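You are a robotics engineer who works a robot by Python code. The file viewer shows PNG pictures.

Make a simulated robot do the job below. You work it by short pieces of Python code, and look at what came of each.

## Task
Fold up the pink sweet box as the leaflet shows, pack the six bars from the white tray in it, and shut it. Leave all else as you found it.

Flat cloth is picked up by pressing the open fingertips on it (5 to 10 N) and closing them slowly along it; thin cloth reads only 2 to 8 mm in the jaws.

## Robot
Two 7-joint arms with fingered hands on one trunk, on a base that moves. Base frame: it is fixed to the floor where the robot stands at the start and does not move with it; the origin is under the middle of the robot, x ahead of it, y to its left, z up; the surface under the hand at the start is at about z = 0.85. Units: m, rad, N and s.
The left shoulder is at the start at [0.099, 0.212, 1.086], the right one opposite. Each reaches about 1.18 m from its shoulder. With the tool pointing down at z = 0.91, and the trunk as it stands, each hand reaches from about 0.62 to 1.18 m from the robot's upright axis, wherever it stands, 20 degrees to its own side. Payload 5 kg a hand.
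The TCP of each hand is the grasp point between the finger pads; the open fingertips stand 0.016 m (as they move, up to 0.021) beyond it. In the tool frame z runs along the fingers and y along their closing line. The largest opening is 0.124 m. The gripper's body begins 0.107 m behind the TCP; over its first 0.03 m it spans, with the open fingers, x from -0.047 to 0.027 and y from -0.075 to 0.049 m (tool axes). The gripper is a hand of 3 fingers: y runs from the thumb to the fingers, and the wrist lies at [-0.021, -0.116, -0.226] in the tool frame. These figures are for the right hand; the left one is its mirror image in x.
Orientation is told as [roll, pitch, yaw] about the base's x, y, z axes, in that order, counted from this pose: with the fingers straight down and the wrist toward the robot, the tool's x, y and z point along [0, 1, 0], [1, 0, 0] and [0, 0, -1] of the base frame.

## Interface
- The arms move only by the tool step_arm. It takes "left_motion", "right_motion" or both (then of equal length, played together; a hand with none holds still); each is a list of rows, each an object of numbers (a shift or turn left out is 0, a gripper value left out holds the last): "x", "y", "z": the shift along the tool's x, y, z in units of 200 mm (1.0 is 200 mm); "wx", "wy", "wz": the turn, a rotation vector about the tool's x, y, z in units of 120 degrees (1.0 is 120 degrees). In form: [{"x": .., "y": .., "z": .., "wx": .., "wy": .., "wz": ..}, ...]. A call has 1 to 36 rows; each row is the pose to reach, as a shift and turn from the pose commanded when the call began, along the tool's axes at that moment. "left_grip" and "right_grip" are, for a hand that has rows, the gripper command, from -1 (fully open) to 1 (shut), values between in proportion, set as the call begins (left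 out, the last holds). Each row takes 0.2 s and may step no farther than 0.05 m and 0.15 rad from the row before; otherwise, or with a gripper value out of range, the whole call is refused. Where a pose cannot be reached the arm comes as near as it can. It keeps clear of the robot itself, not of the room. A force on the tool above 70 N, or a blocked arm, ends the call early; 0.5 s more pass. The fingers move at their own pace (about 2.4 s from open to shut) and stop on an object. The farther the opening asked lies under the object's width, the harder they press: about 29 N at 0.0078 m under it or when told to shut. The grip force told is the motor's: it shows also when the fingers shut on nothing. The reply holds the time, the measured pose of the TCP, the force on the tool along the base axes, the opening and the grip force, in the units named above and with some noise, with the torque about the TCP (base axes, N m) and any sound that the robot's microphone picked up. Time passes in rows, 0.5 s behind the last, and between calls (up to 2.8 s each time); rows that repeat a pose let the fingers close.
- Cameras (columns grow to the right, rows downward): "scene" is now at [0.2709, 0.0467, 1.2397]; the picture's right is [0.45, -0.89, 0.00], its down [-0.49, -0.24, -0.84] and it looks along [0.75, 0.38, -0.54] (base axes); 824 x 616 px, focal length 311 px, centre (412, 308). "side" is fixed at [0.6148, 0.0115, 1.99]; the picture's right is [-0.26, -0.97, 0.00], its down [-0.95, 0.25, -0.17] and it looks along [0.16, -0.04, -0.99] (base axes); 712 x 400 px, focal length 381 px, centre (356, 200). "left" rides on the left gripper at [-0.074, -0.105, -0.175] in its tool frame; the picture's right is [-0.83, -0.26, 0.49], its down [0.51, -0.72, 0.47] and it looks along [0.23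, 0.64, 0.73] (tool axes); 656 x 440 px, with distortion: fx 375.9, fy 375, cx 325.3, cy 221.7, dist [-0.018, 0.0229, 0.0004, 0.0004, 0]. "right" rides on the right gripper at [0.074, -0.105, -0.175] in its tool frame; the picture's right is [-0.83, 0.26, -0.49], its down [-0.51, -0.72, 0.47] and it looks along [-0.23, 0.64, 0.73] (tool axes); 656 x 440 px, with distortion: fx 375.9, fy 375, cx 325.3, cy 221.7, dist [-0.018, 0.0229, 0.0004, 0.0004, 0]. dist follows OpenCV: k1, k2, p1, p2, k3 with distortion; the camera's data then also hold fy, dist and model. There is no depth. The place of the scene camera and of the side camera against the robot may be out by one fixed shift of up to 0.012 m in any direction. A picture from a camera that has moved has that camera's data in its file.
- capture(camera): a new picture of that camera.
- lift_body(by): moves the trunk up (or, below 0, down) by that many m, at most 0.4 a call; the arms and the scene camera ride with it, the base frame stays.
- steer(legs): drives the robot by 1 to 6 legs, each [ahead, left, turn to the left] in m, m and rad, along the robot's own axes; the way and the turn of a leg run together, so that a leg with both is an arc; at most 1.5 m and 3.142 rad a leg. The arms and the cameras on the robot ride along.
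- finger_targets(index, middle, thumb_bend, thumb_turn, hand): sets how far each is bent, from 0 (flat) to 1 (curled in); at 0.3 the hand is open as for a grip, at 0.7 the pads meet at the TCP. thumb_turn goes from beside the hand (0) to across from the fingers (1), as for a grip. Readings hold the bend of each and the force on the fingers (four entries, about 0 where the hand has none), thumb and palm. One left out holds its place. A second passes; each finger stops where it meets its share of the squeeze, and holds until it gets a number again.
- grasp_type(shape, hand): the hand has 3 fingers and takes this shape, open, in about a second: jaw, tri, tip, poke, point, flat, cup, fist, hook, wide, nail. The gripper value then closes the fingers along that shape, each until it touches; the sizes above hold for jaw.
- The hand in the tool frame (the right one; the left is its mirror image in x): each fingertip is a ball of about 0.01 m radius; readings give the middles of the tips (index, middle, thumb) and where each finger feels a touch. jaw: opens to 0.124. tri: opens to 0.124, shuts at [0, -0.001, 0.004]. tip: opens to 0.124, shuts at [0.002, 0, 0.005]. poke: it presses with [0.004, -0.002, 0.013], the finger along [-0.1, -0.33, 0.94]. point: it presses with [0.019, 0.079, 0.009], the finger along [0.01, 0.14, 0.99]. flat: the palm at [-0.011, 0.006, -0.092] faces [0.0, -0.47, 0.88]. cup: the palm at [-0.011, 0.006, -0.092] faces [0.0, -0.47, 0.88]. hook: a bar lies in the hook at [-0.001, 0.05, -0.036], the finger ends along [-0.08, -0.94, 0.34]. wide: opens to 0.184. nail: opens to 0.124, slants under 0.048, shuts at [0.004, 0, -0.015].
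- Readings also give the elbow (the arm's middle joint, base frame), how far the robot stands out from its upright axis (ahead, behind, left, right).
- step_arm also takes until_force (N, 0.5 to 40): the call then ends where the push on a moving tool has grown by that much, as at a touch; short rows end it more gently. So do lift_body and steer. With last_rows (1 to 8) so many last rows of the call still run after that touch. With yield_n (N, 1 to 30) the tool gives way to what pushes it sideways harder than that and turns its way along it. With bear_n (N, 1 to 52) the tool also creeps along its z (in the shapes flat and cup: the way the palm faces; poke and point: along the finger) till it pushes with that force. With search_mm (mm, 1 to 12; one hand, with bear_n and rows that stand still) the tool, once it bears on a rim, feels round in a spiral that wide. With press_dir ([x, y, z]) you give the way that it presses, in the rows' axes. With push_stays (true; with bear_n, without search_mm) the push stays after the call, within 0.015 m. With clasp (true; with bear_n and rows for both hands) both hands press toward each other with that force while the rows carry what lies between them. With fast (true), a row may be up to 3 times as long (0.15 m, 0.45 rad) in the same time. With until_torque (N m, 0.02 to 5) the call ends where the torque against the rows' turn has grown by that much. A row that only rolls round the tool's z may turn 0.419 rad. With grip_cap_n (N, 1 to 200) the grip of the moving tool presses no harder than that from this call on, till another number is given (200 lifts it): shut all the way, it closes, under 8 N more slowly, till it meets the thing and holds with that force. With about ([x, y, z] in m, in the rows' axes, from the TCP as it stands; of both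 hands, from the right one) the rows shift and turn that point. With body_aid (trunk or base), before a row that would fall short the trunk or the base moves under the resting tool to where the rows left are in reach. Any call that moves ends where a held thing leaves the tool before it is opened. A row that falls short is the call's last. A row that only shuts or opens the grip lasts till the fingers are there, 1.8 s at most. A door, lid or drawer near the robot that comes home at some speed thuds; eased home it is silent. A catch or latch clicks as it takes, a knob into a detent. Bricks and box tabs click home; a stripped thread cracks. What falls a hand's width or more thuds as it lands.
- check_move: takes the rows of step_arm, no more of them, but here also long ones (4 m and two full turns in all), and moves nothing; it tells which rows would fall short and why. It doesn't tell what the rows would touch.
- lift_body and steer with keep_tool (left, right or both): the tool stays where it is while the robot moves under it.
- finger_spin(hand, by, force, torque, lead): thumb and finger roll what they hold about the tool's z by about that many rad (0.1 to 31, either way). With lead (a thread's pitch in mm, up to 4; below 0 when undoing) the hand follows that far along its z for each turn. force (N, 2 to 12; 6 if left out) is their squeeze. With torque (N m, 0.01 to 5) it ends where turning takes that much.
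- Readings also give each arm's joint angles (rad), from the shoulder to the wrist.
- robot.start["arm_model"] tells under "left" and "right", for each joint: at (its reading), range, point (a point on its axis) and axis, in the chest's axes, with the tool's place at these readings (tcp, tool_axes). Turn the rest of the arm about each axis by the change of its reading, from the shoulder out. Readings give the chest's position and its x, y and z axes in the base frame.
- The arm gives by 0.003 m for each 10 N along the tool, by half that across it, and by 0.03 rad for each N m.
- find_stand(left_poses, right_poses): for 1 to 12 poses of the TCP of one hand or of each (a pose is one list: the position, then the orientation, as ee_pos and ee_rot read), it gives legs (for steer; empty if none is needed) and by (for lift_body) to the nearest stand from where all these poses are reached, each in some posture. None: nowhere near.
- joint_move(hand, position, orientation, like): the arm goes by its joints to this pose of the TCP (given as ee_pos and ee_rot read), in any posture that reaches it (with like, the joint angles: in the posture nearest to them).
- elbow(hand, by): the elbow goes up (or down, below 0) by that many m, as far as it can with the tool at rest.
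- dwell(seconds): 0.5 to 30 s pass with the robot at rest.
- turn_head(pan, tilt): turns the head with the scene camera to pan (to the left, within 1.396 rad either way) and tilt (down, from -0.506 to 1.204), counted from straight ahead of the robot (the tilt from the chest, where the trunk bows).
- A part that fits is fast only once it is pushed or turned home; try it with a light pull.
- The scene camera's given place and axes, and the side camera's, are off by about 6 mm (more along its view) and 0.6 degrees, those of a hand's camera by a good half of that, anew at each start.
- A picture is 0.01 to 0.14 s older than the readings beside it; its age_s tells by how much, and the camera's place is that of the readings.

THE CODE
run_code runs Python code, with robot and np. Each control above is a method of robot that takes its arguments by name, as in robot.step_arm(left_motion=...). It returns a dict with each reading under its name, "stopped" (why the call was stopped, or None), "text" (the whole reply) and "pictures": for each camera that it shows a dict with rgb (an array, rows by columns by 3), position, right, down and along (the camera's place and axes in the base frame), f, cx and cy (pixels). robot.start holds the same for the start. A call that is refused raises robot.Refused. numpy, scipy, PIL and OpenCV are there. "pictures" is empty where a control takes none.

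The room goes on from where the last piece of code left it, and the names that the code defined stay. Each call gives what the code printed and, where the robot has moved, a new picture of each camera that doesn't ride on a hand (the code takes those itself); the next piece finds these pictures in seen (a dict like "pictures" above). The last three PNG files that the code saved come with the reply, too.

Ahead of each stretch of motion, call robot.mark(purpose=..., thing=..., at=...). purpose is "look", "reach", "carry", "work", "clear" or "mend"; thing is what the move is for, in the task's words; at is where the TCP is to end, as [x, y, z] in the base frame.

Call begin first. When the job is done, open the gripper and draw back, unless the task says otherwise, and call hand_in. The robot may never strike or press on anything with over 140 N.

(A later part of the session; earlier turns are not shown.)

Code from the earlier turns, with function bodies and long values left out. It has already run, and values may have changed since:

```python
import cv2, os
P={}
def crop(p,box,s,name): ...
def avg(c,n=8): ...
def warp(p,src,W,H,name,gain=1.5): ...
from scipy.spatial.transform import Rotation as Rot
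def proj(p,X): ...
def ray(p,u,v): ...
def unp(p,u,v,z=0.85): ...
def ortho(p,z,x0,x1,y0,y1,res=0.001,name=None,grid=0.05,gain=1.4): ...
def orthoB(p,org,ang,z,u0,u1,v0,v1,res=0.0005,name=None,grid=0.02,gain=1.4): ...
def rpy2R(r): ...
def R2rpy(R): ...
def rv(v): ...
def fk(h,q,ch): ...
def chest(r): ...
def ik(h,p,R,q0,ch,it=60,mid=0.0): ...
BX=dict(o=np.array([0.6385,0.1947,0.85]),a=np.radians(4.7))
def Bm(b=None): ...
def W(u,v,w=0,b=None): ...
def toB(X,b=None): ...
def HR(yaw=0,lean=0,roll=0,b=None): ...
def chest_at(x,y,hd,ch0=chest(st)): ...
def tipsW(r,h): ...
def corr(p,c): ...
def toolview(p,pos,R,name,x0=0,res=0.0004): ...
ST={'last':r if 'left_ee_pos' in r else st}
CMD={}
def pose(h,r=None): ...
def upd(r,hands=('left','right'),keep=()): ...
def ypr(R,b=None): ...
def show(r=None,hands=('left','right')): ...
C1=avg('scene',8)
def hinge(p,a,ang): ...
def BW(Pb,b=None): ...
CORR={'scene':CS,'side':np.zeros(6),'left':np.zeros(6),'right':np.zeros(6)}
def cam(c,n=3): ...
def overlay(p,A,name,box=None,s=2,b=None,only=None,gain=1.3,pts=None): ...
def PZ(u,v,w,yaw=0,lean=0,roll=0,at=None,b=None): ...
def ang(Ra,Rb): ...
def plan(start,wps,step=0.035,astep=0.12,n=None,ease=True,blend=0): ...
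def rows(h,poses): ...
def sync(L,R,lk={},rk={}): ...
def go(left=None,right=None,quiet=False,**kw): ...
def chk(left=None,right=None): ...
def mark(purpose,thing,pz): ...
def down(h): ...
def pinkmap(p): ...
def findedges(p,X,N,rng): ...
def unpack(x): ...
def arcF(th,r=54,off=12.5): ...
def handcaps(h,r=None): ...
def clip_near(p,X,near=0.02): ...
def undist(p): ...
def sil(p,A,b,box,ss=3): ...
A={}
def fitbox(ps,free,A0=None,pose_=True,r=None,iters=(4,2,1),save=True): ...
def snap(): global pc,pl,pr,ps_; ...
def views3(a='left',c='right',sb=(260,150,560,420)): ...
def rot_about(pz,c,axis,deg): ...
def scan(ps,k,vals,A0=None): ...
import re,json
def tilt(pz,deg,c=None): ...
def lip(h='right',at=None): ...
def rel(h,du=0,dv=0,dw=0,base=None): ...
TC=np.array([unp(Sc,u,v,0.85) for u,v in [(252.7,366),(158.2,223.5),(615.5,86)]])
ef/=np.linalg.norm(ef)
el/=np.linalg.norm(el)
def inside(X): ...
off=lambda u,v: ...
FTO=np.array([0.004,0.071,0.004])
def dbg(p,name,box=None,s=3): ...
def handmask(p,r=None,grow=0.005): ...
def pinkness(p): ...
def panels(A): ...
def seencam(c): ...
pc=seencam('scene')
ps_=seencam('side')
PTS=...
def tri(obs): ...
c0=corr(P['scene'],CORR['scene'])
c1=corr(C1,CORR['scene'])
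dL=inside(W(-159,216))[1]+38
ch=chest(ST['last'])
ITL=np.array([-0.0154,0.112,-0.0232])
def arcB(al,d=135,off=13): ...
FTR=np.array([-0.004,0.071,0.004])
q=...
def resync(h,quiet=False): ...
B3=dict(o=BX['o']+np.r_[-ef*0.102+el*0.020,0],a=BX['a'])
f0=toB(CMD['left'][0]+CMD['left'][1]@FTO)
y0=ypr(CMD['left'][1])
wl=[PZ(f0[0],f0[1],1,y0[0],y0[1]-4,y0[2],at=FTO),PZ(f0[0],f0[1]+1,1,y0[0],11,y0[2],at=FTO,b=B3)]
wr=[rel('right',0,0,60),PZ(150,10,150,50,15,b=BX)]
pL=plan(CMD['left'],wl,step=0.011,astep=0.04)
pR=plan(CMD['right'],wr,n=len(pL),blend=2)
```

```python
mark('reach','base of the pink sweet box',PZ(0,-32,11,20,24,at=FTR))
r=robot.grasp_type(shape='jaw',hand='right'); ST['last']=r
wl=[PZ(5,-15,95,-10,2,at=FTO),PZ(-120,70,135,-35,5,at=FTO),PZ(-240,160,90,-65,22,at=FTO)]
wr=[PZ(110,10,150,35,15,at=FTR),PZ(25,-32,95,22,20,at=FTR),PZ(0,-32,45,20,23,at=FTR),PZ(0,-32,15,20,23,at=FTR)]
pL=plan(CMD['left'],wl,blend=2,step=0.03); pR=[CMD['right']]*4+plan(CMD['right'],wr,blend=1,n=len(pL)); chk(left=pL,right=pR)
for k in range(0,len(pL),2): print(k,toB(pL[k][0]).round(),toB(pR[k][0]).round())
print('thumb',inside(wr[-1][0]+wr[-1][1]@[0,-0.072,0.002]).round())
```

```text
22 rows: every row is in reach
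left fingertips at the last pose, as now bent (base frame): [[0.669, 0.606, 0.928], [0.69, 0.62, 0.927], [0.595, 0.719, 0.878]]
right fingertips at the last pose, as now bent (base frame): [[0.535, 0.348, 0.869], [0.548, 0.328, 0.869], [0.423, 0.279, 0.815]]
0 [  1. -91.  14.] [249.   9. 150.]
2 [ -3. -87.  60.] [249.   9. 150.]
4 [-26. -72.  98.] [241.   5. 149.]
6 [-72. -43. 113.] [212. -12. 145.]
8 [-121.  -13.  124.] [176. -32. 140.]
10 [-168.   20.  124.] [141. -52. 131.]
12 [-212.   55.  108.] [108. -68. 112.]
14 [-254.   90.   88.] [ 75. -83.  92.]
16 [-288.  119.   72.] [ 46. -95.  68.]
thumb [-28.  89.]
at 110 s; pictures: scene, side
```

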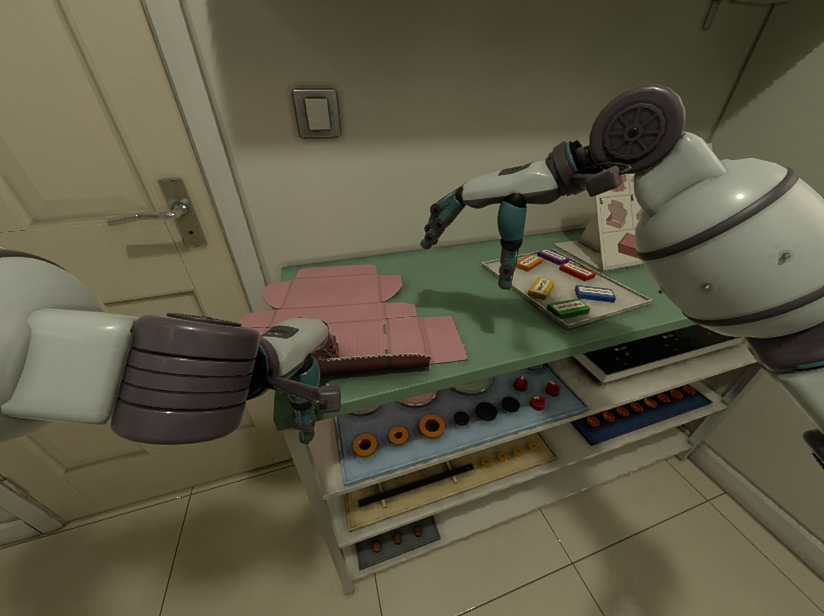

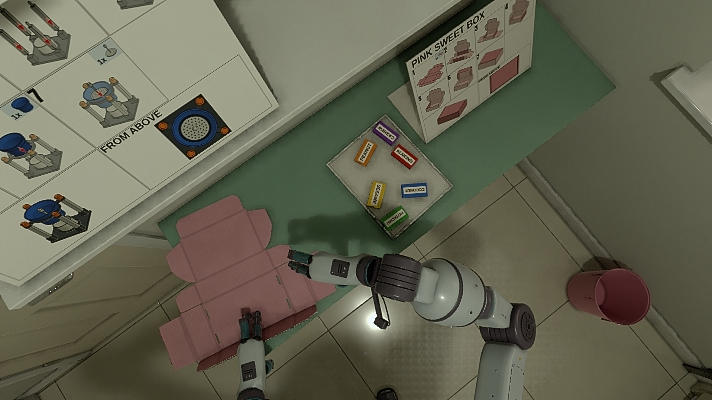

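```python
mark('reach','lid of the pink sweet box',wl[-1])
r=go(left=pL,right=pR)
mark('work','base of the pink sweet box',rel('right',0,0,-8))
r=go(right=[rel('right',0,0,-4),rel('right',0,0,-8)]+[rel('right',0,0,-12)]*4,bear_n=22,press_dir=down('right'),push_stays=True)
mark('reach','lid of the pink sweet box',wl[-1])
r=robot.grasp_type(shape='flat',hand='left'); ST['last']=r; print(r['left_fingertips'])
V=snap(); fitbox(V,['f']); views3(sb=(180,200,520,440)); show()
print({k:inside(W(*v)).round().tolist() for k,v in PTS.items()})
```

```text
t 115.5 stopped: None
left B [-303.7  123.5   53.1] ylr [-63.8  21.7  -1.7] F(B) [-0.7 -0.2  0.5] open 0.1169 grip 0.0 jaw q [-0.79  1.87  1.34  1.39  2.58 -0.98 -1.23]
    tipsB [[-239.8, 144.4, 75.5], [-250.0, 167.8, 75.7], [-363.7, 93.8, 24.5]] ff [0.0, 0.1, 0.0, 0.1, 0.0, 0.0]
right B [ 20.2 -94.6  -8.1] ylr [19.9 23.1  0.1] F(B) [-0.4  0.5 -0.8] open 0.1172 grip 0.0 jaw q [ 1.46  0.4  -1.08  2.34  0.2  -1.55  0.92]
    tipsB [[-10.5, -34.1, 16.2], [12.1, -25.2, 15.4], [42.6, -156.4, -37.7]] ff [0.0, 0.0, 0.1, 0.1, 0.0, 0.0]
  > left joints allow a turn about the tool's z of: [2.094, -4.189]
  > right joints allow a turn about the tool's z of: [1.222, -4.538]
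t 117.4 stopped: None
right B [ 19.3 -95.8 -23. ] ylr [19.7 26.5  0. ] F(B) [ 3.2 -0.9 19.9] open 0.1172 grip 0.0 jaw q [ 1.42  0.42 -1.11  2.35  0.09 -1.49  0.93]
    tipsB [[-11.6, -36.2, 7.4], [11.2, -25.8, 7.3], [40.8, -156.0, -56.4]] ff [4.4, 15.7, 0.1, 0.0, 0.0, 0.0]
  > right_touch: [[0.0086, 0.0702, 0.0101], [-0.0153, 0.0782, 0.0146], -]
  > right joints allow a turn about the tool's z of: [1.396, -4.712]
[[-0.0159, 0.1169, -0.0273], [0.0158, 0.126, -0.0183], [-0.06, 0.0641, -0.0547]]
shift [-2.6 -2.1] turn -0.61 {'f': 60.9} info [3.2  3.37 3.73 2.27]
t 118.5 stopped: None
left B [-302.   121.6   53.6] ylr [-63.2  21.7  -1.7] F(B) [-0.2  0.3  0.8] open 0.0 grip 0.1 flat q [-0.79  1.87  1.34  1.39  2.58 -0.98 -1.23]
    tipsB [[-207.4, 152.5, 122.5], [-210.8, 186.0, 116.7], [-241.1, 87.0, 129.7]] ff [0.0, 0.1, 0.0, 0.0, 0.0, 0.0]
right B [ 22.7 -93.  -22.8] ylr [20.4 26.9 -0.1] F(B) [ 1.7  0.9 24.2] open 0.1174 grip 0.1 jaw q [ 1.42  0.42 -1.12  2.35  0.09 -1.48  0.93]
    tipsB [[-9.0, -34.1, 6.3], [13.8, -23.3, 8.0], [44.9, -152.7, -56.6]] ff [7.6, 15.8, 0.0, 0.1, 0.1, 0.1]
  > right_touch: [[0.0098, 0.0693, 0.0097], [-0.0148, 0.0776, 0.0139], -]
{'FR': [42.0, 174.0], 'FL': [88.0, -51.0], 'BL': [223.0, -23.0], 'Rflap': [21.0, 303.0], 'Lflap': [119.0, -178.0], 'dustL1': [353.0, -41.0], 'dustL2': [401.0, -31.0], 'tuckL': [469.0, 49.0], 'hold': [111.0, 81.0]}
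at 119 s; pictures: scene, side, a.png, c.png, b.png
```

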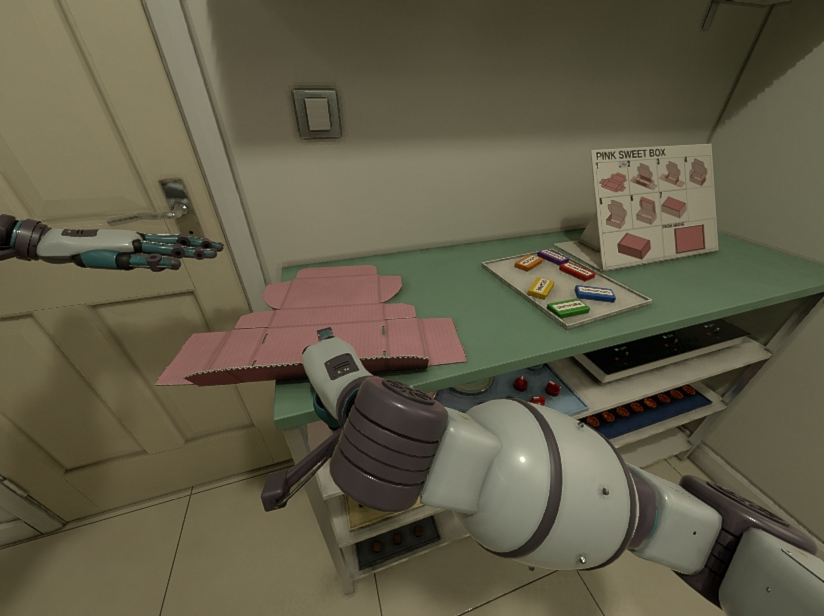

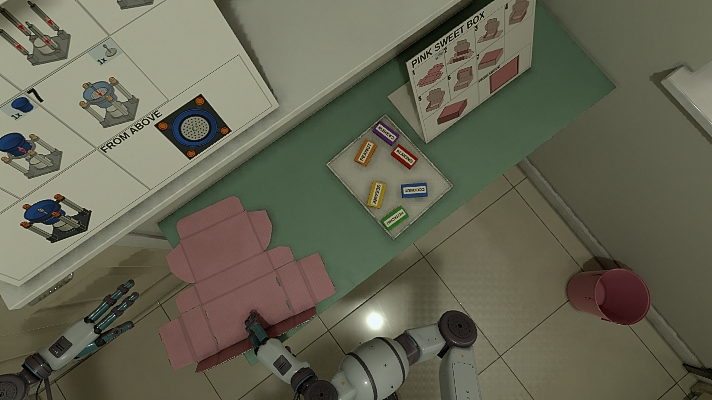

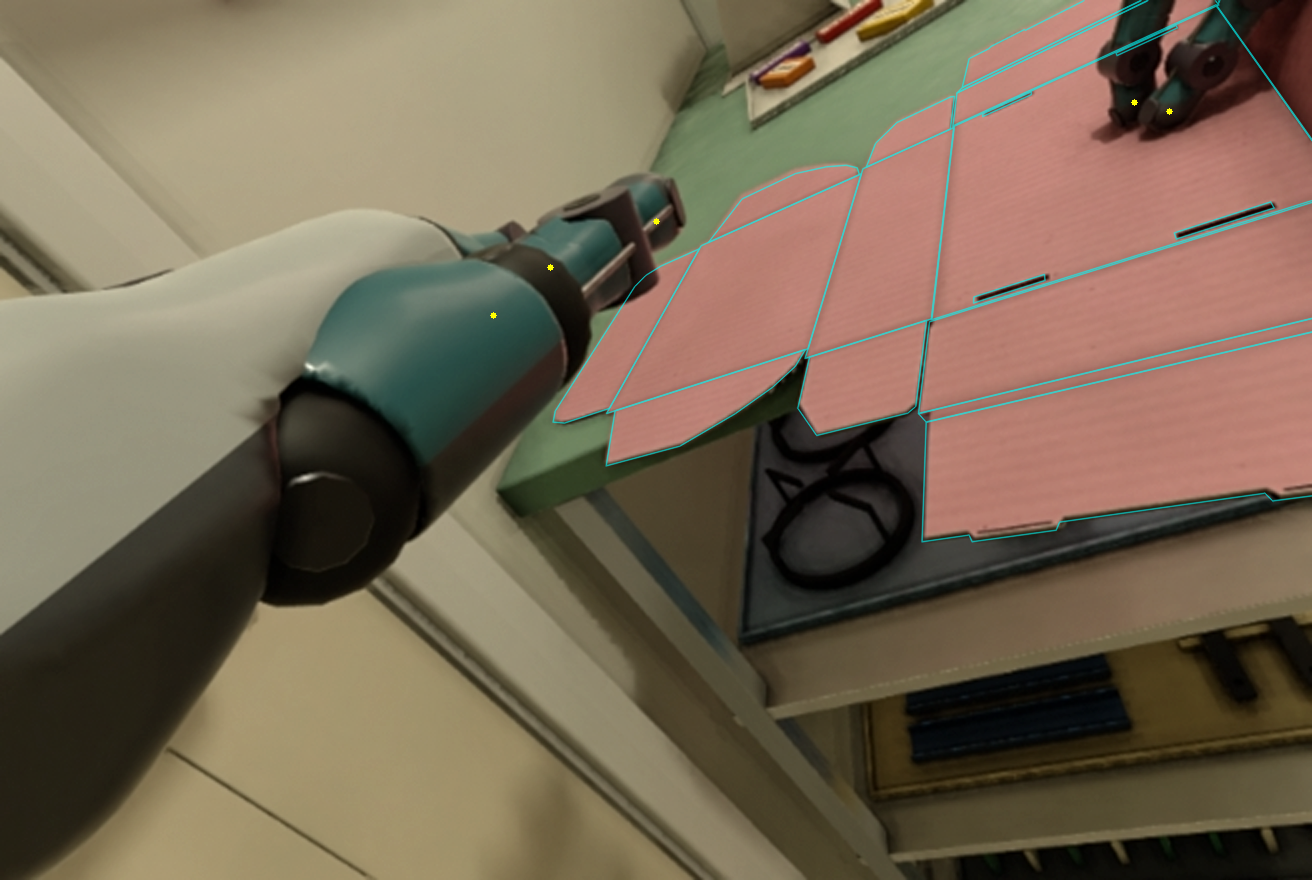

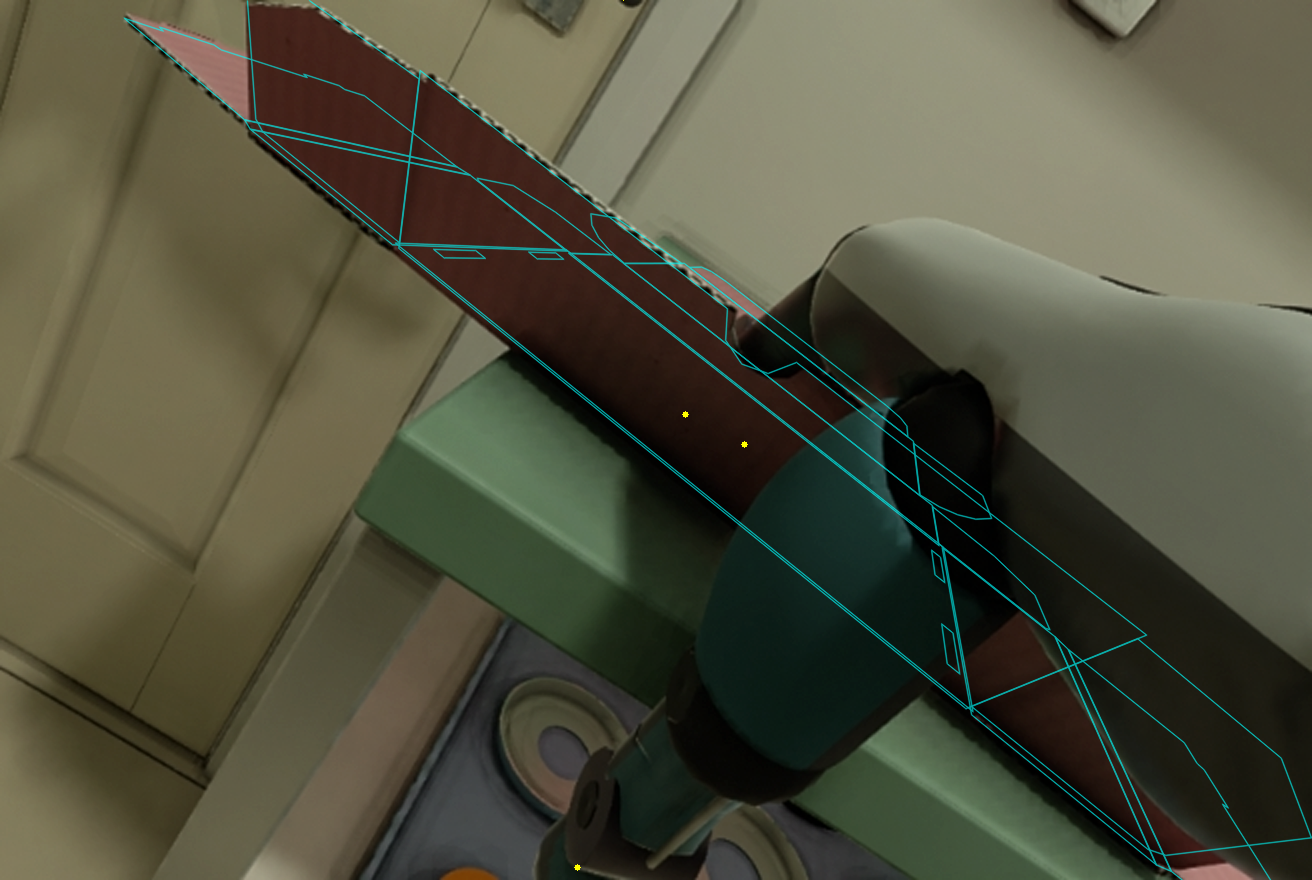

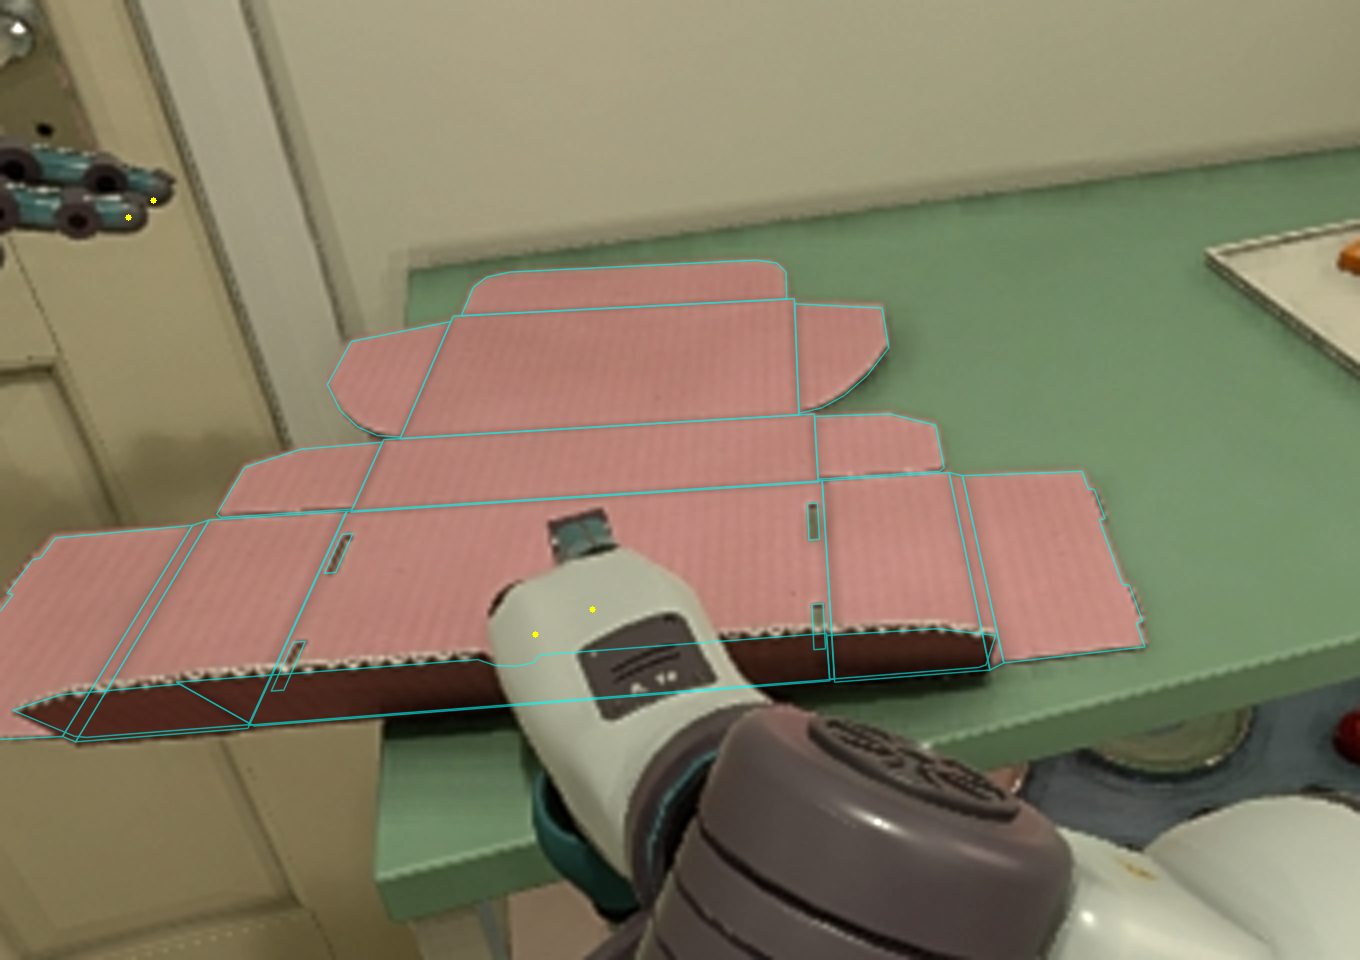

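```python
import inspect
V=snap(); show()
views3('left','side',sb=(120,150,520,440))
```

```text
t 118.5 stopped: None
left B [-302.   121.6   53.6] ylr [-63.2  21.7  -1.7] F(B) [-0.2  0.3  0.8] open 0.0 grip 0.1 flat q [-0.79  1.87  1.34  1.39  2.58 -0.98 -1.23]
    tipsB [[-207.4, 152.5, 122.5], [-210.8, 186.0, 116.7], [-241.1, 87.0, 129.7]] ff [0.0, 0.1, 0.0, 0.0, 0.0, 0.0]
right B [ 22.7 -93.  -22.8] ylr [20.4 26.9 -0.1] F(B) [ 1.7  0.9 24.2] open 0.1174 grip 0.1 jaw q [ 1.42  0.42 -1.12  2.35  0.09 -1.48  0.93]
    tipsB [[-9.0, -34.1, 6.3], [13.8, -23.3, 8.0], [44.9, -152.7, -56.6]] ff [7.6, 15.8, 0.0, 0.1, 0.1, 0.1]
  > right_touch: [[0.0098, 0.0693, 0.0097], [-0.0148, 0.0776, 0.0139], -]
at 119 s; pictures: a.png, c.png, b.png
```

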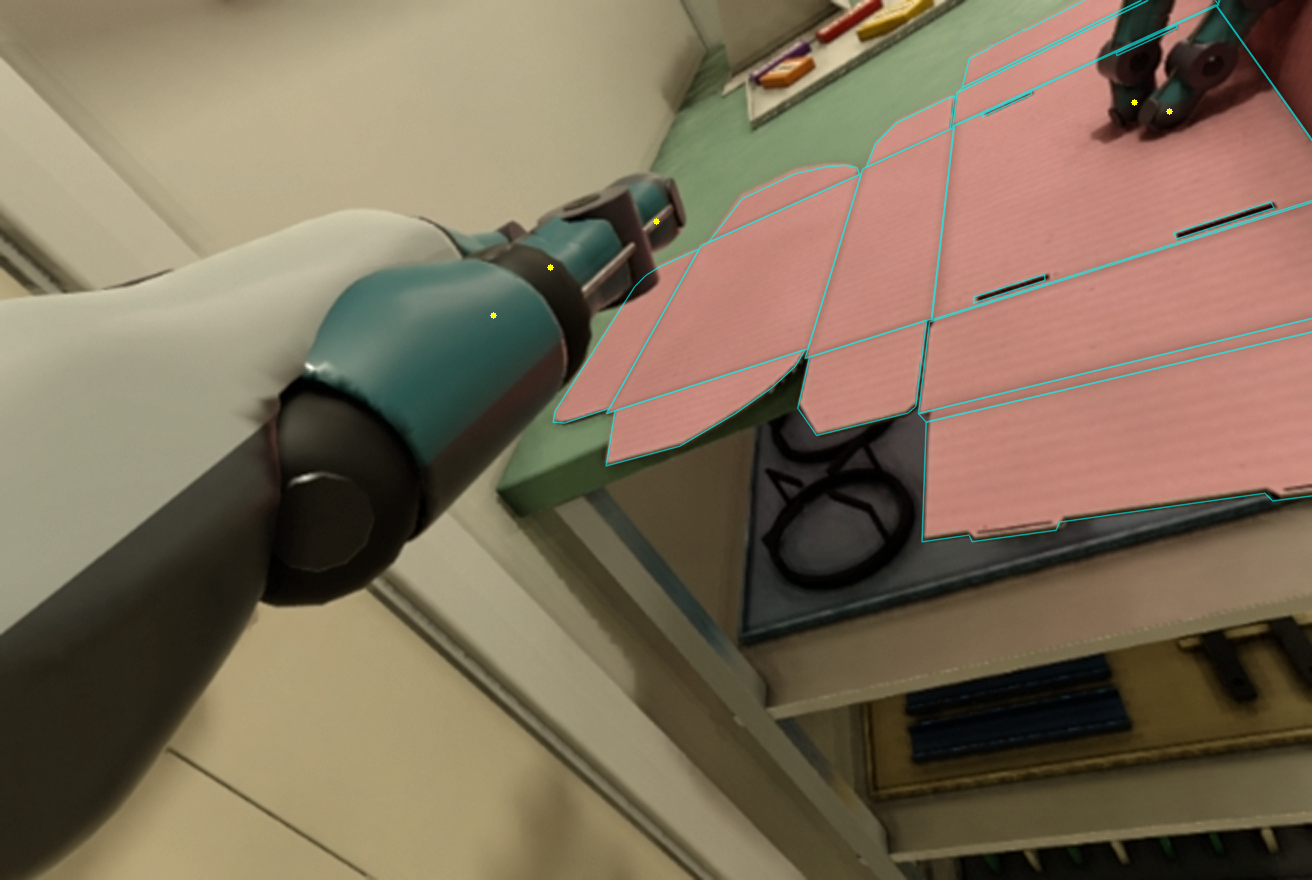

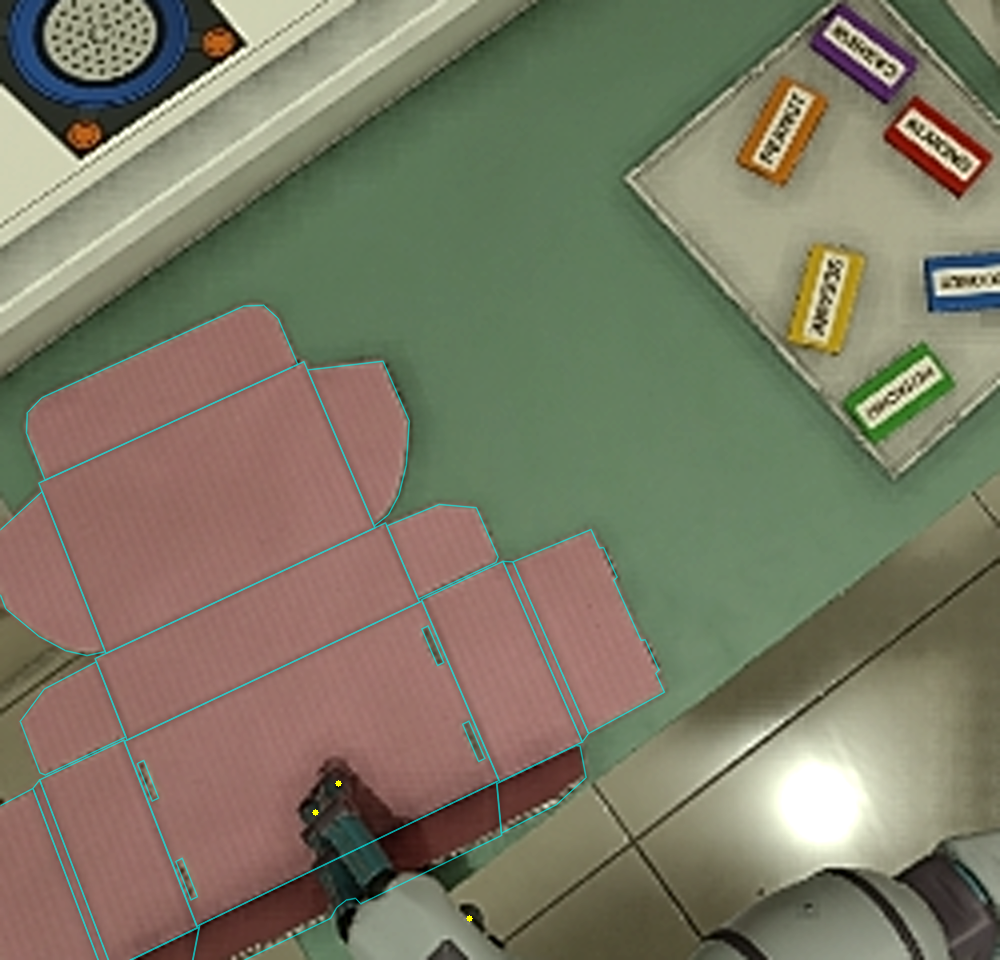

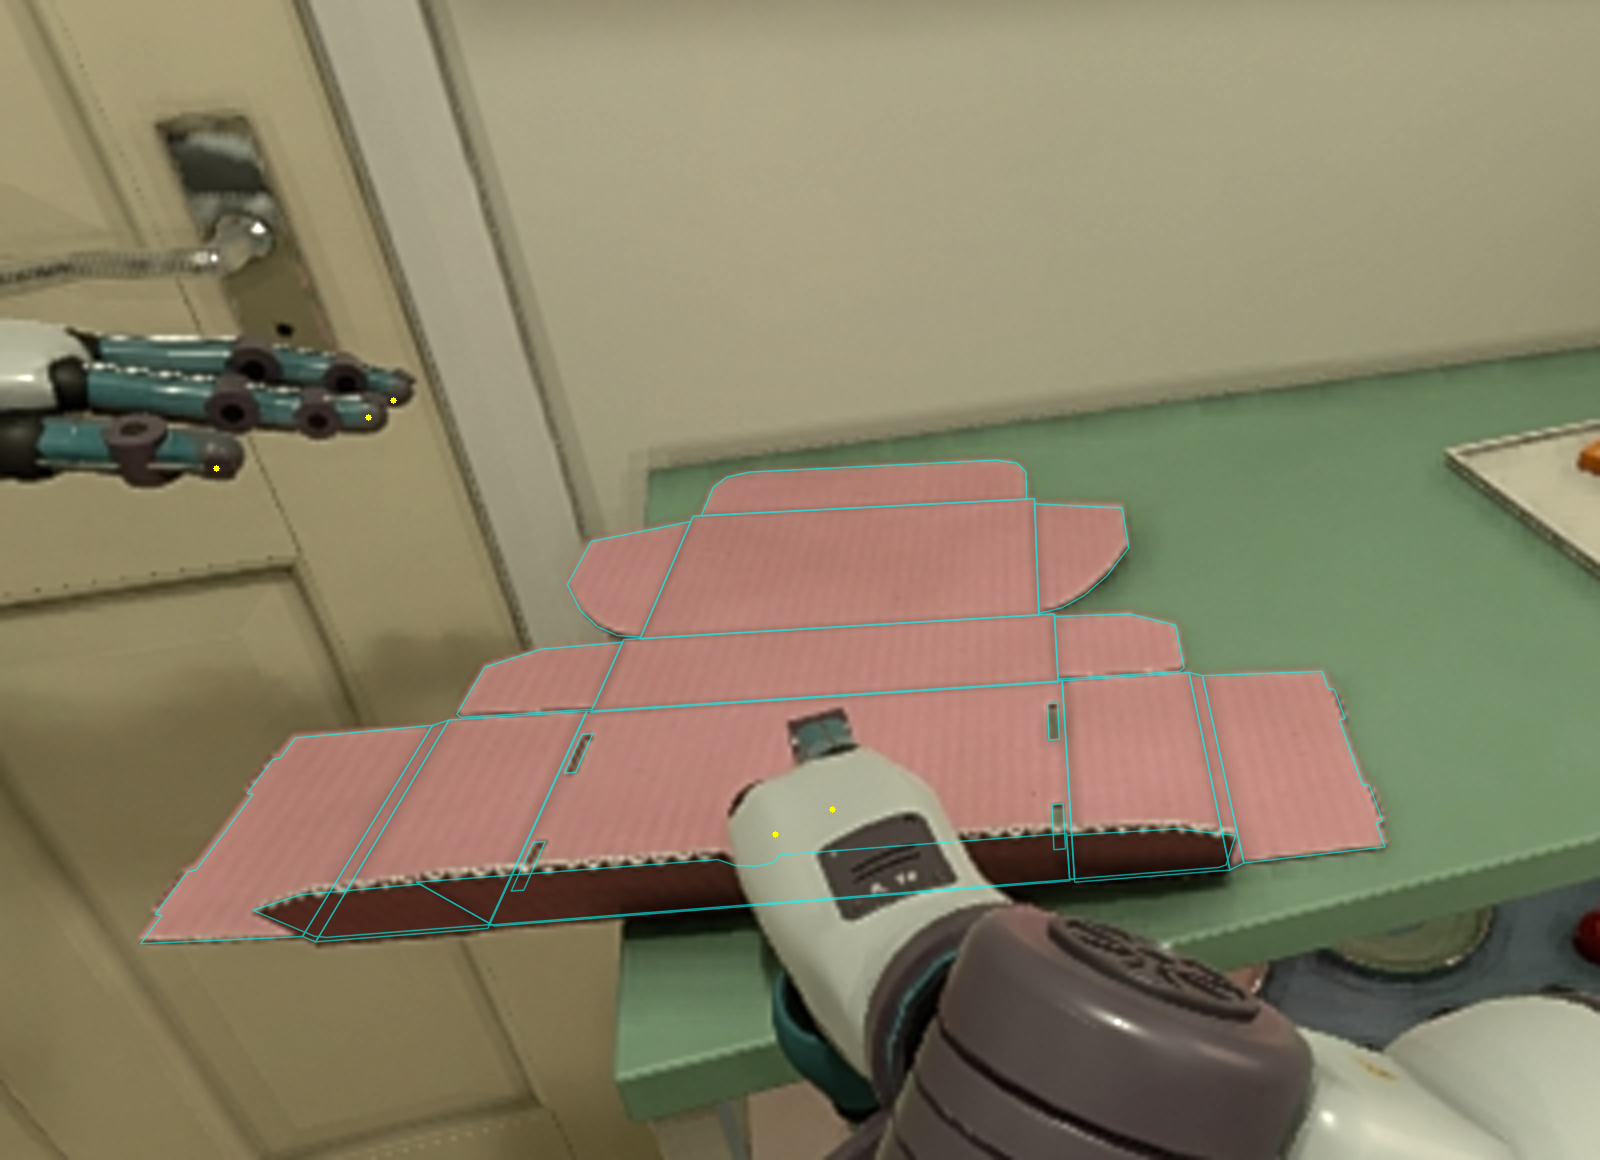

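```python
def polydist(X,P):
    n=np.cross(P[1]-P[0],P[2]-P[0])
    if np.linalg.norm(n)<1e-6: n=np.cross(P[1]-P[0],P[3]-P[0])
    n/=np.linalg.norm(n); e1=(P[1]-P[0])/np.linalg.norm(P[1]-P[0]); e2=np.cross(n,e1)
    Q=np.c_[(P-P[0])@e1,(P-P[0])@e2].astype(np.float32); out=[]
    for x in np.atleast_2d(X):
        d=x-P[0]; s=cv2.pointPolygonTest(Q,(float(d@e1),float(d@e2)),True)
        out.append(np.hypot(d@n,min(s,0)))
    return np.array(out)
def seg(a,b,r,n=6): return [(np.array(a)*(1-t)+np.array(b)*t,r) for t in np.linspace(0,1,n)]
tl=np.array(ST['last']['left_fingertips']); print(tl)
fd=np.array([0,0.88,0.47])
FLAT={'idx':seg(tl[0],tl[0]-0.1*fd,10.5,9),'mid':seg(tl[1],tl[1]-0.1*fd,10.5,9),'th':seg(tl[2],[-0.035,-0.01,-0.1],13)}
def clearance(pz,model,A_,b=None):
    Pn=panels(A_); out={}
    for k,pts in model.items():
        X=toB(pz[0]+np.array([p for p,r in pts])@pz[1].T,b); rr=np.array([r for p,r in pts])
        best=min(((polydist(X,P)-rr-1.5).min(),n) for n,P in Pn.items() if not n.startswith('slot'))
        out[k]=(round(float(best[0]),1),best[1])
    return out
IL=tl[0]
P1=PZ(-186,186,35,-65,31,at=IL); P2=PZ(-180,192,-18,-65,32,at=IL); P3=PZ(-139,198,-18,-65,32,at=IL)
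for P in (P1,P2,P3): print(clearance(P,FLAT,A),inside(P[0]+tl@P[1].T).round())
arc=[]
for al,u,yaw,lean in [(5,-139,-65,32),(15,-137,-65,32),(30,-130,-67,31),(45,-124,-74,30),(60,-120,-83,29),(75,-118,-90,28),(90,-118,-92,27),(105,-118,-92,25),(120,-118,-91,22),(133,-118,-90,20),(146,-118,-90,19)]:
    v,w=arcB(al,130 if al<10 else 135,12.5); P=PZ(u,v,w,yaw,lean,at=IL); arc.append(P)
    wr=P[0]+P[1]@np.array([0.021,-0.116,-0.226])
    print(al,clearance(P,FLAT,{**A,'b':al}),'wrist',inside(wr).round(),toB(wr)[2].round())
chk(left=plan(CMD['left'],[P1,P2,P3]+arc,step=0.04))
```

```text
[[-0.016  0.117 -0.027]
 [ 0.016  0.126 -0.018]
 [-0.06   0.064 -0.055]]
{'idx': (32.1, 'dL'), 'mid': (30.8, 'dL'), 'th': (39.3, 'ebL')} [[ 352.  -69.]
 [ 386.  -64.]
 [ 296. -116.]]
{'idx': (16.3, 'dL'), 'mid': (19.7, 'dL'), 'th': (31.8, 'ebL')} [[ 357.  -62.]
 [ 391.  -57.]
 [ 300. -109.]]
{'idx': (6.8, 'dL'), 'mid': (9.6, 'dL'), 'th': (13.4, 'ebL')} [[355. -20.]
 [388. -15.]
 [298. -68.]]
5 {'idx': (1.3, 'dL'), 'mid': (7.0, 'dL'), 'th': (5.4, 'ebL')} wrist [ 321. -323.] 44.0
15 {'idx': (0.2, 'dL'), 'mid': (11.8, 'dL'), 'th': (5.4, 'ebL')} wrist [ 324. -321.] 68.0
30 {'idx': (-2.6, 'dL'), 'mid': (15.9, 'dL'), 'th': (13.5, 'ebL')} wrist [ 323. -316.] 107.0
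45 {'idx': (-5.3, 'dL'), 'mid': (20.3, 'dL'), 'th': (21.2, 'dL')} wrist [ 341. -314.] 142.0
60 {'idx': (-2.8, 'dL'), 'mid': (26.3, 'dL'), 'th': (22.2, 'dL')} wrist [ 362. -308.] 172.0
75 {'idx': (0.7, 'dL'), 'mid': (32.2, 'dL'), 'th': (20.6, 'dL')} wrist [ 366. -301.] 193.0
90 {'idx': (0.5, 'dL'), 'mid': (31.7, 'lid'), 'th': (21.2, 'dL')} wrist [ 342. -304.] 206.0
105 {'idx': (0.3, 'dL'), 'mid': (29.3, 'lid'), 'th': (19.7, 'dL')} wrist [ 306. -308.] 215.0
120 {'idx': (0.1, 'dL'), 'mid': (24.9, 'dL'), 'th': (15.0, 'dL')} wrist [ 267. -313.] 220.0
133 {'idx': (-0.1, 'dL'), 'mid': (19.5, 'dL'), 'th': (9.1, 'dL')} wrist [ 236. -316.] 214.0
146 {'idx': (-0.2, 'dL'), 'mid': (13.0, 'dL'), 'th': (4.8, 'dL')} wrist [ 214. -319.] 198.0
17 rows: left hand would fall short: row 5, 6 (row 5: joint 1, 5 at its end (1 is at the shoulder); short by 0.012 m and 0.017 rad; another posture of the arm reaches the last pose; with body_aid the robot looks for a place from which the rows are in reach)
left fingertips at the last pose, as now bent (base frame): [[0.513, 0.456, 0.936], [0.546, 0.448, 0.938], [0.464, 0.504, 0.95]]
at 119 s; pictures: scene, side
```

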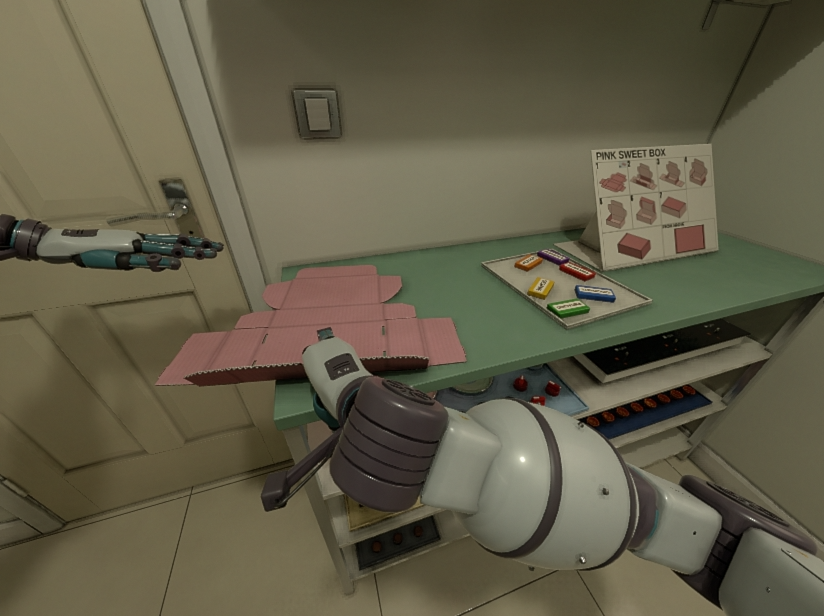

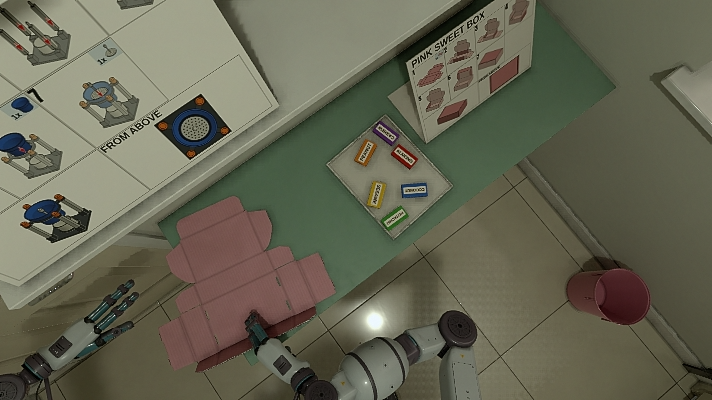

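```python
print([j['range'] for j in robot.start['arm_model']['left']['joints']] if 'joints' in robot.start['arm_model']['left'] else robot.start['arm_model']['left'].keys())
def chk1(**k):
    mv={h:m for h,m in k.items() if m}; n=max(len(m) for m in mv.values())
    for h in mv: mv[h]=list(mv[h])+[mv[h][-1]]*(n-len(mv[h]))
    r=robot.check_move(**{h+'_motion':rows(h,m) for h,m in mv.items()}); return ' | '.join(l[:170] for l in r['text'].split('\n') if 'fingertips' not in l)
for yaw,lean,roll in [(-65,32,0),(-65,26,0),(-65,22,0),(-72,30,0),(-72,26,0),(-65,30,10),(-65,30,-10),(-72,30,10),(-72,30,-10)]:
    Q=[PZ(-186,186,35,yaw,lean,roll,at=IL),PZ(-180,192,-18,yaw,lean,roll,at=IL),PZ(-139,198,-18,yaw,lean,roll,at=IL)]
    print(yaw,lean,roll,chk1(left=plan(CMD['left'],Q)),clearance(Q[2],FLAT,A))
```

```text
dict_keys(['at', 'range', 'point', 'axis', 'slides', 'tcp', 'tool_axes'])
-65 32 0 left hand would fall short: row 6, 7, 8, 9 (row 6: joint 1, 5 at its end (1 is at the shoulder); short by 0.011 m and 0.017 rad; another posture of the arm reaches the la {'idx': (6.8, 'dL'), 'mid': (9.6, 'dL'), 'th': (13.4, 'ebL')}
-65 26 0 every row is in reach {'idx': (6.3, 'dL'), 'mid': (10.4, 'dL'), 'th': (8.4, 'ebL')}
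-65 22 0 every row is in reach {'idx': (4.7, 'dL'), 'mid': (9.7, 'dL'), 'th': (5.4, 'ebL')}
-72 30 0 every row is in reach {'idx': (6.8, 'dL'), 'mid': (10.0, 'dL'), 'th': (16.9, 'ebL')}
-72 26 0 every row is in reach {'idx': (6.3, 'dL'), 'mid': (10.1, 'dL'), 'th': (14.2, 'ebL')}
-65 30 10 every row is in reach {'idx': (6.8, 'dL'), 'mid': (5.1, 'dL'), 'th': (15.8, 'ebL')}
-65 30 -10 left hand would fall short: row 6 (row 6: joint 1, 5 at its end (1 is at the shoulder); short by 0.012 m and 0.017 rad; another posture of the arm reaches the last pose;  {'idx': (6.8, 'dL'), 'mid': (14.7, 'dL'), 'th': (11.1, 'ebL')}
-72 30 10 every row is in reach {'idx': (6.8, 'dL'), 'mid': (5.1, 'dL'), 'th': (19.2, 'ebL')}
-72 30 -10 every row is in reach {'idx': (6.8, 'dL'), 'mid': (14.7, 'dL'), 'th': (18.2, 'ebL')}
at 119 s; pictures: scene, side
```

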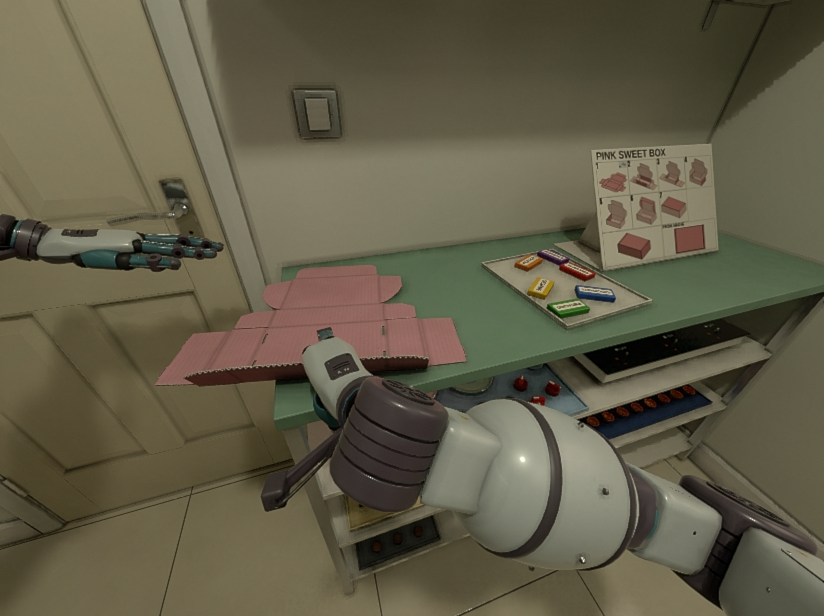

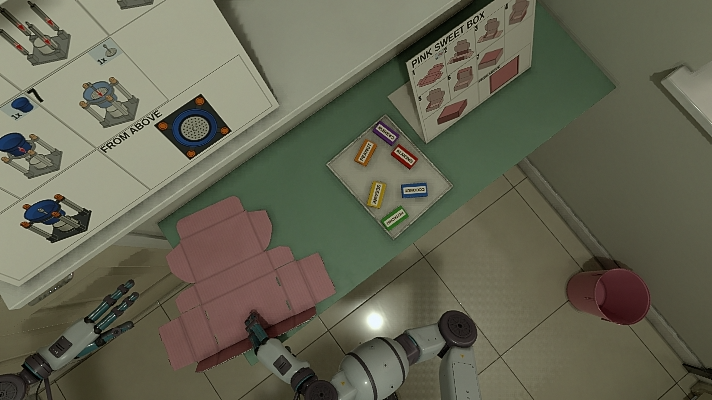

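```python
yaw,lean=-72,30
Q=[PZ(-187,186,35,yaw,lean,at=IL),PZ(-182,192,-19,yaw,lean,at=IL),PZ(-141,198,-20,yaw,lean,at=IL)]
print(inside(Q[2][0]+tl@Q[2][1].T).round())
mark('reach','lid and back wall of the pink box',Q[-1])
m=plan(CMD['left'],Q,step=0.028)
r=go(left=m)
V=snap(); views3('left','side',sb=(120,150,520,440)); show(hands=['right'])
```

```text
[[355. -22.]
 [388. -13.]
 [305. -76.]]
t 121.1 stopped: None
left B [-230.1  186.3 -101.3] ylr [-72.4  29.7   0.1] F(B) [-3.8 -0.9 -1.2] open 0.0 grip 0.1 flat q [-1.16  2.13  1.47  1.07  2.88 -1.02 -1.69]
    tipsB [[-142.7, 197.2, -21.8], [-138.5, 231.7, -16.1], [-184.2, 147.8, -18.1]] ff [0.1, 3.7, 0.0, 0.0, 0.1, 0.0]
  > left_touch: [-, [0.009, 0.1406, -0.0215], -]
  > right_touch: [[0.0081, 0.0647, 0.0113], [-0.0156, 0.0729, 0.0149], -]
  > left joints allow a turn about the tool's z of: [1.571, -1.745]
t 121.1 stopped: None
right B [ 21.1 -91.4 -18.4] ylr [20.5 26.4  0. ] F(B) [-1.5  7.1 22.8] open 0.116 grip 0.0 jaw q [ 1.42  0.42 -1.1   2.35  0.11 -1.48  0.93]
    tipsB [[-8.0, -36.2, 6.5], [13.2, -23.7, 8.3], [43.5, -151.3, -51.7]] ff [9.9, 12.9, 0.1, 0.0, 0.0, 0.1]
  > left_touch: [-, [0.009, 0.1406, -0.0215], -]
  > right_touch: [[0.0081, 0.0647, 0.0113], [-0.0156, 0.0729, 0.0149], -]
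  > left joints allow a turn about the tool's z of: [1.571, -1.745]
at 123 s; pictures: scene, side, a.png, c.png, b.png
```

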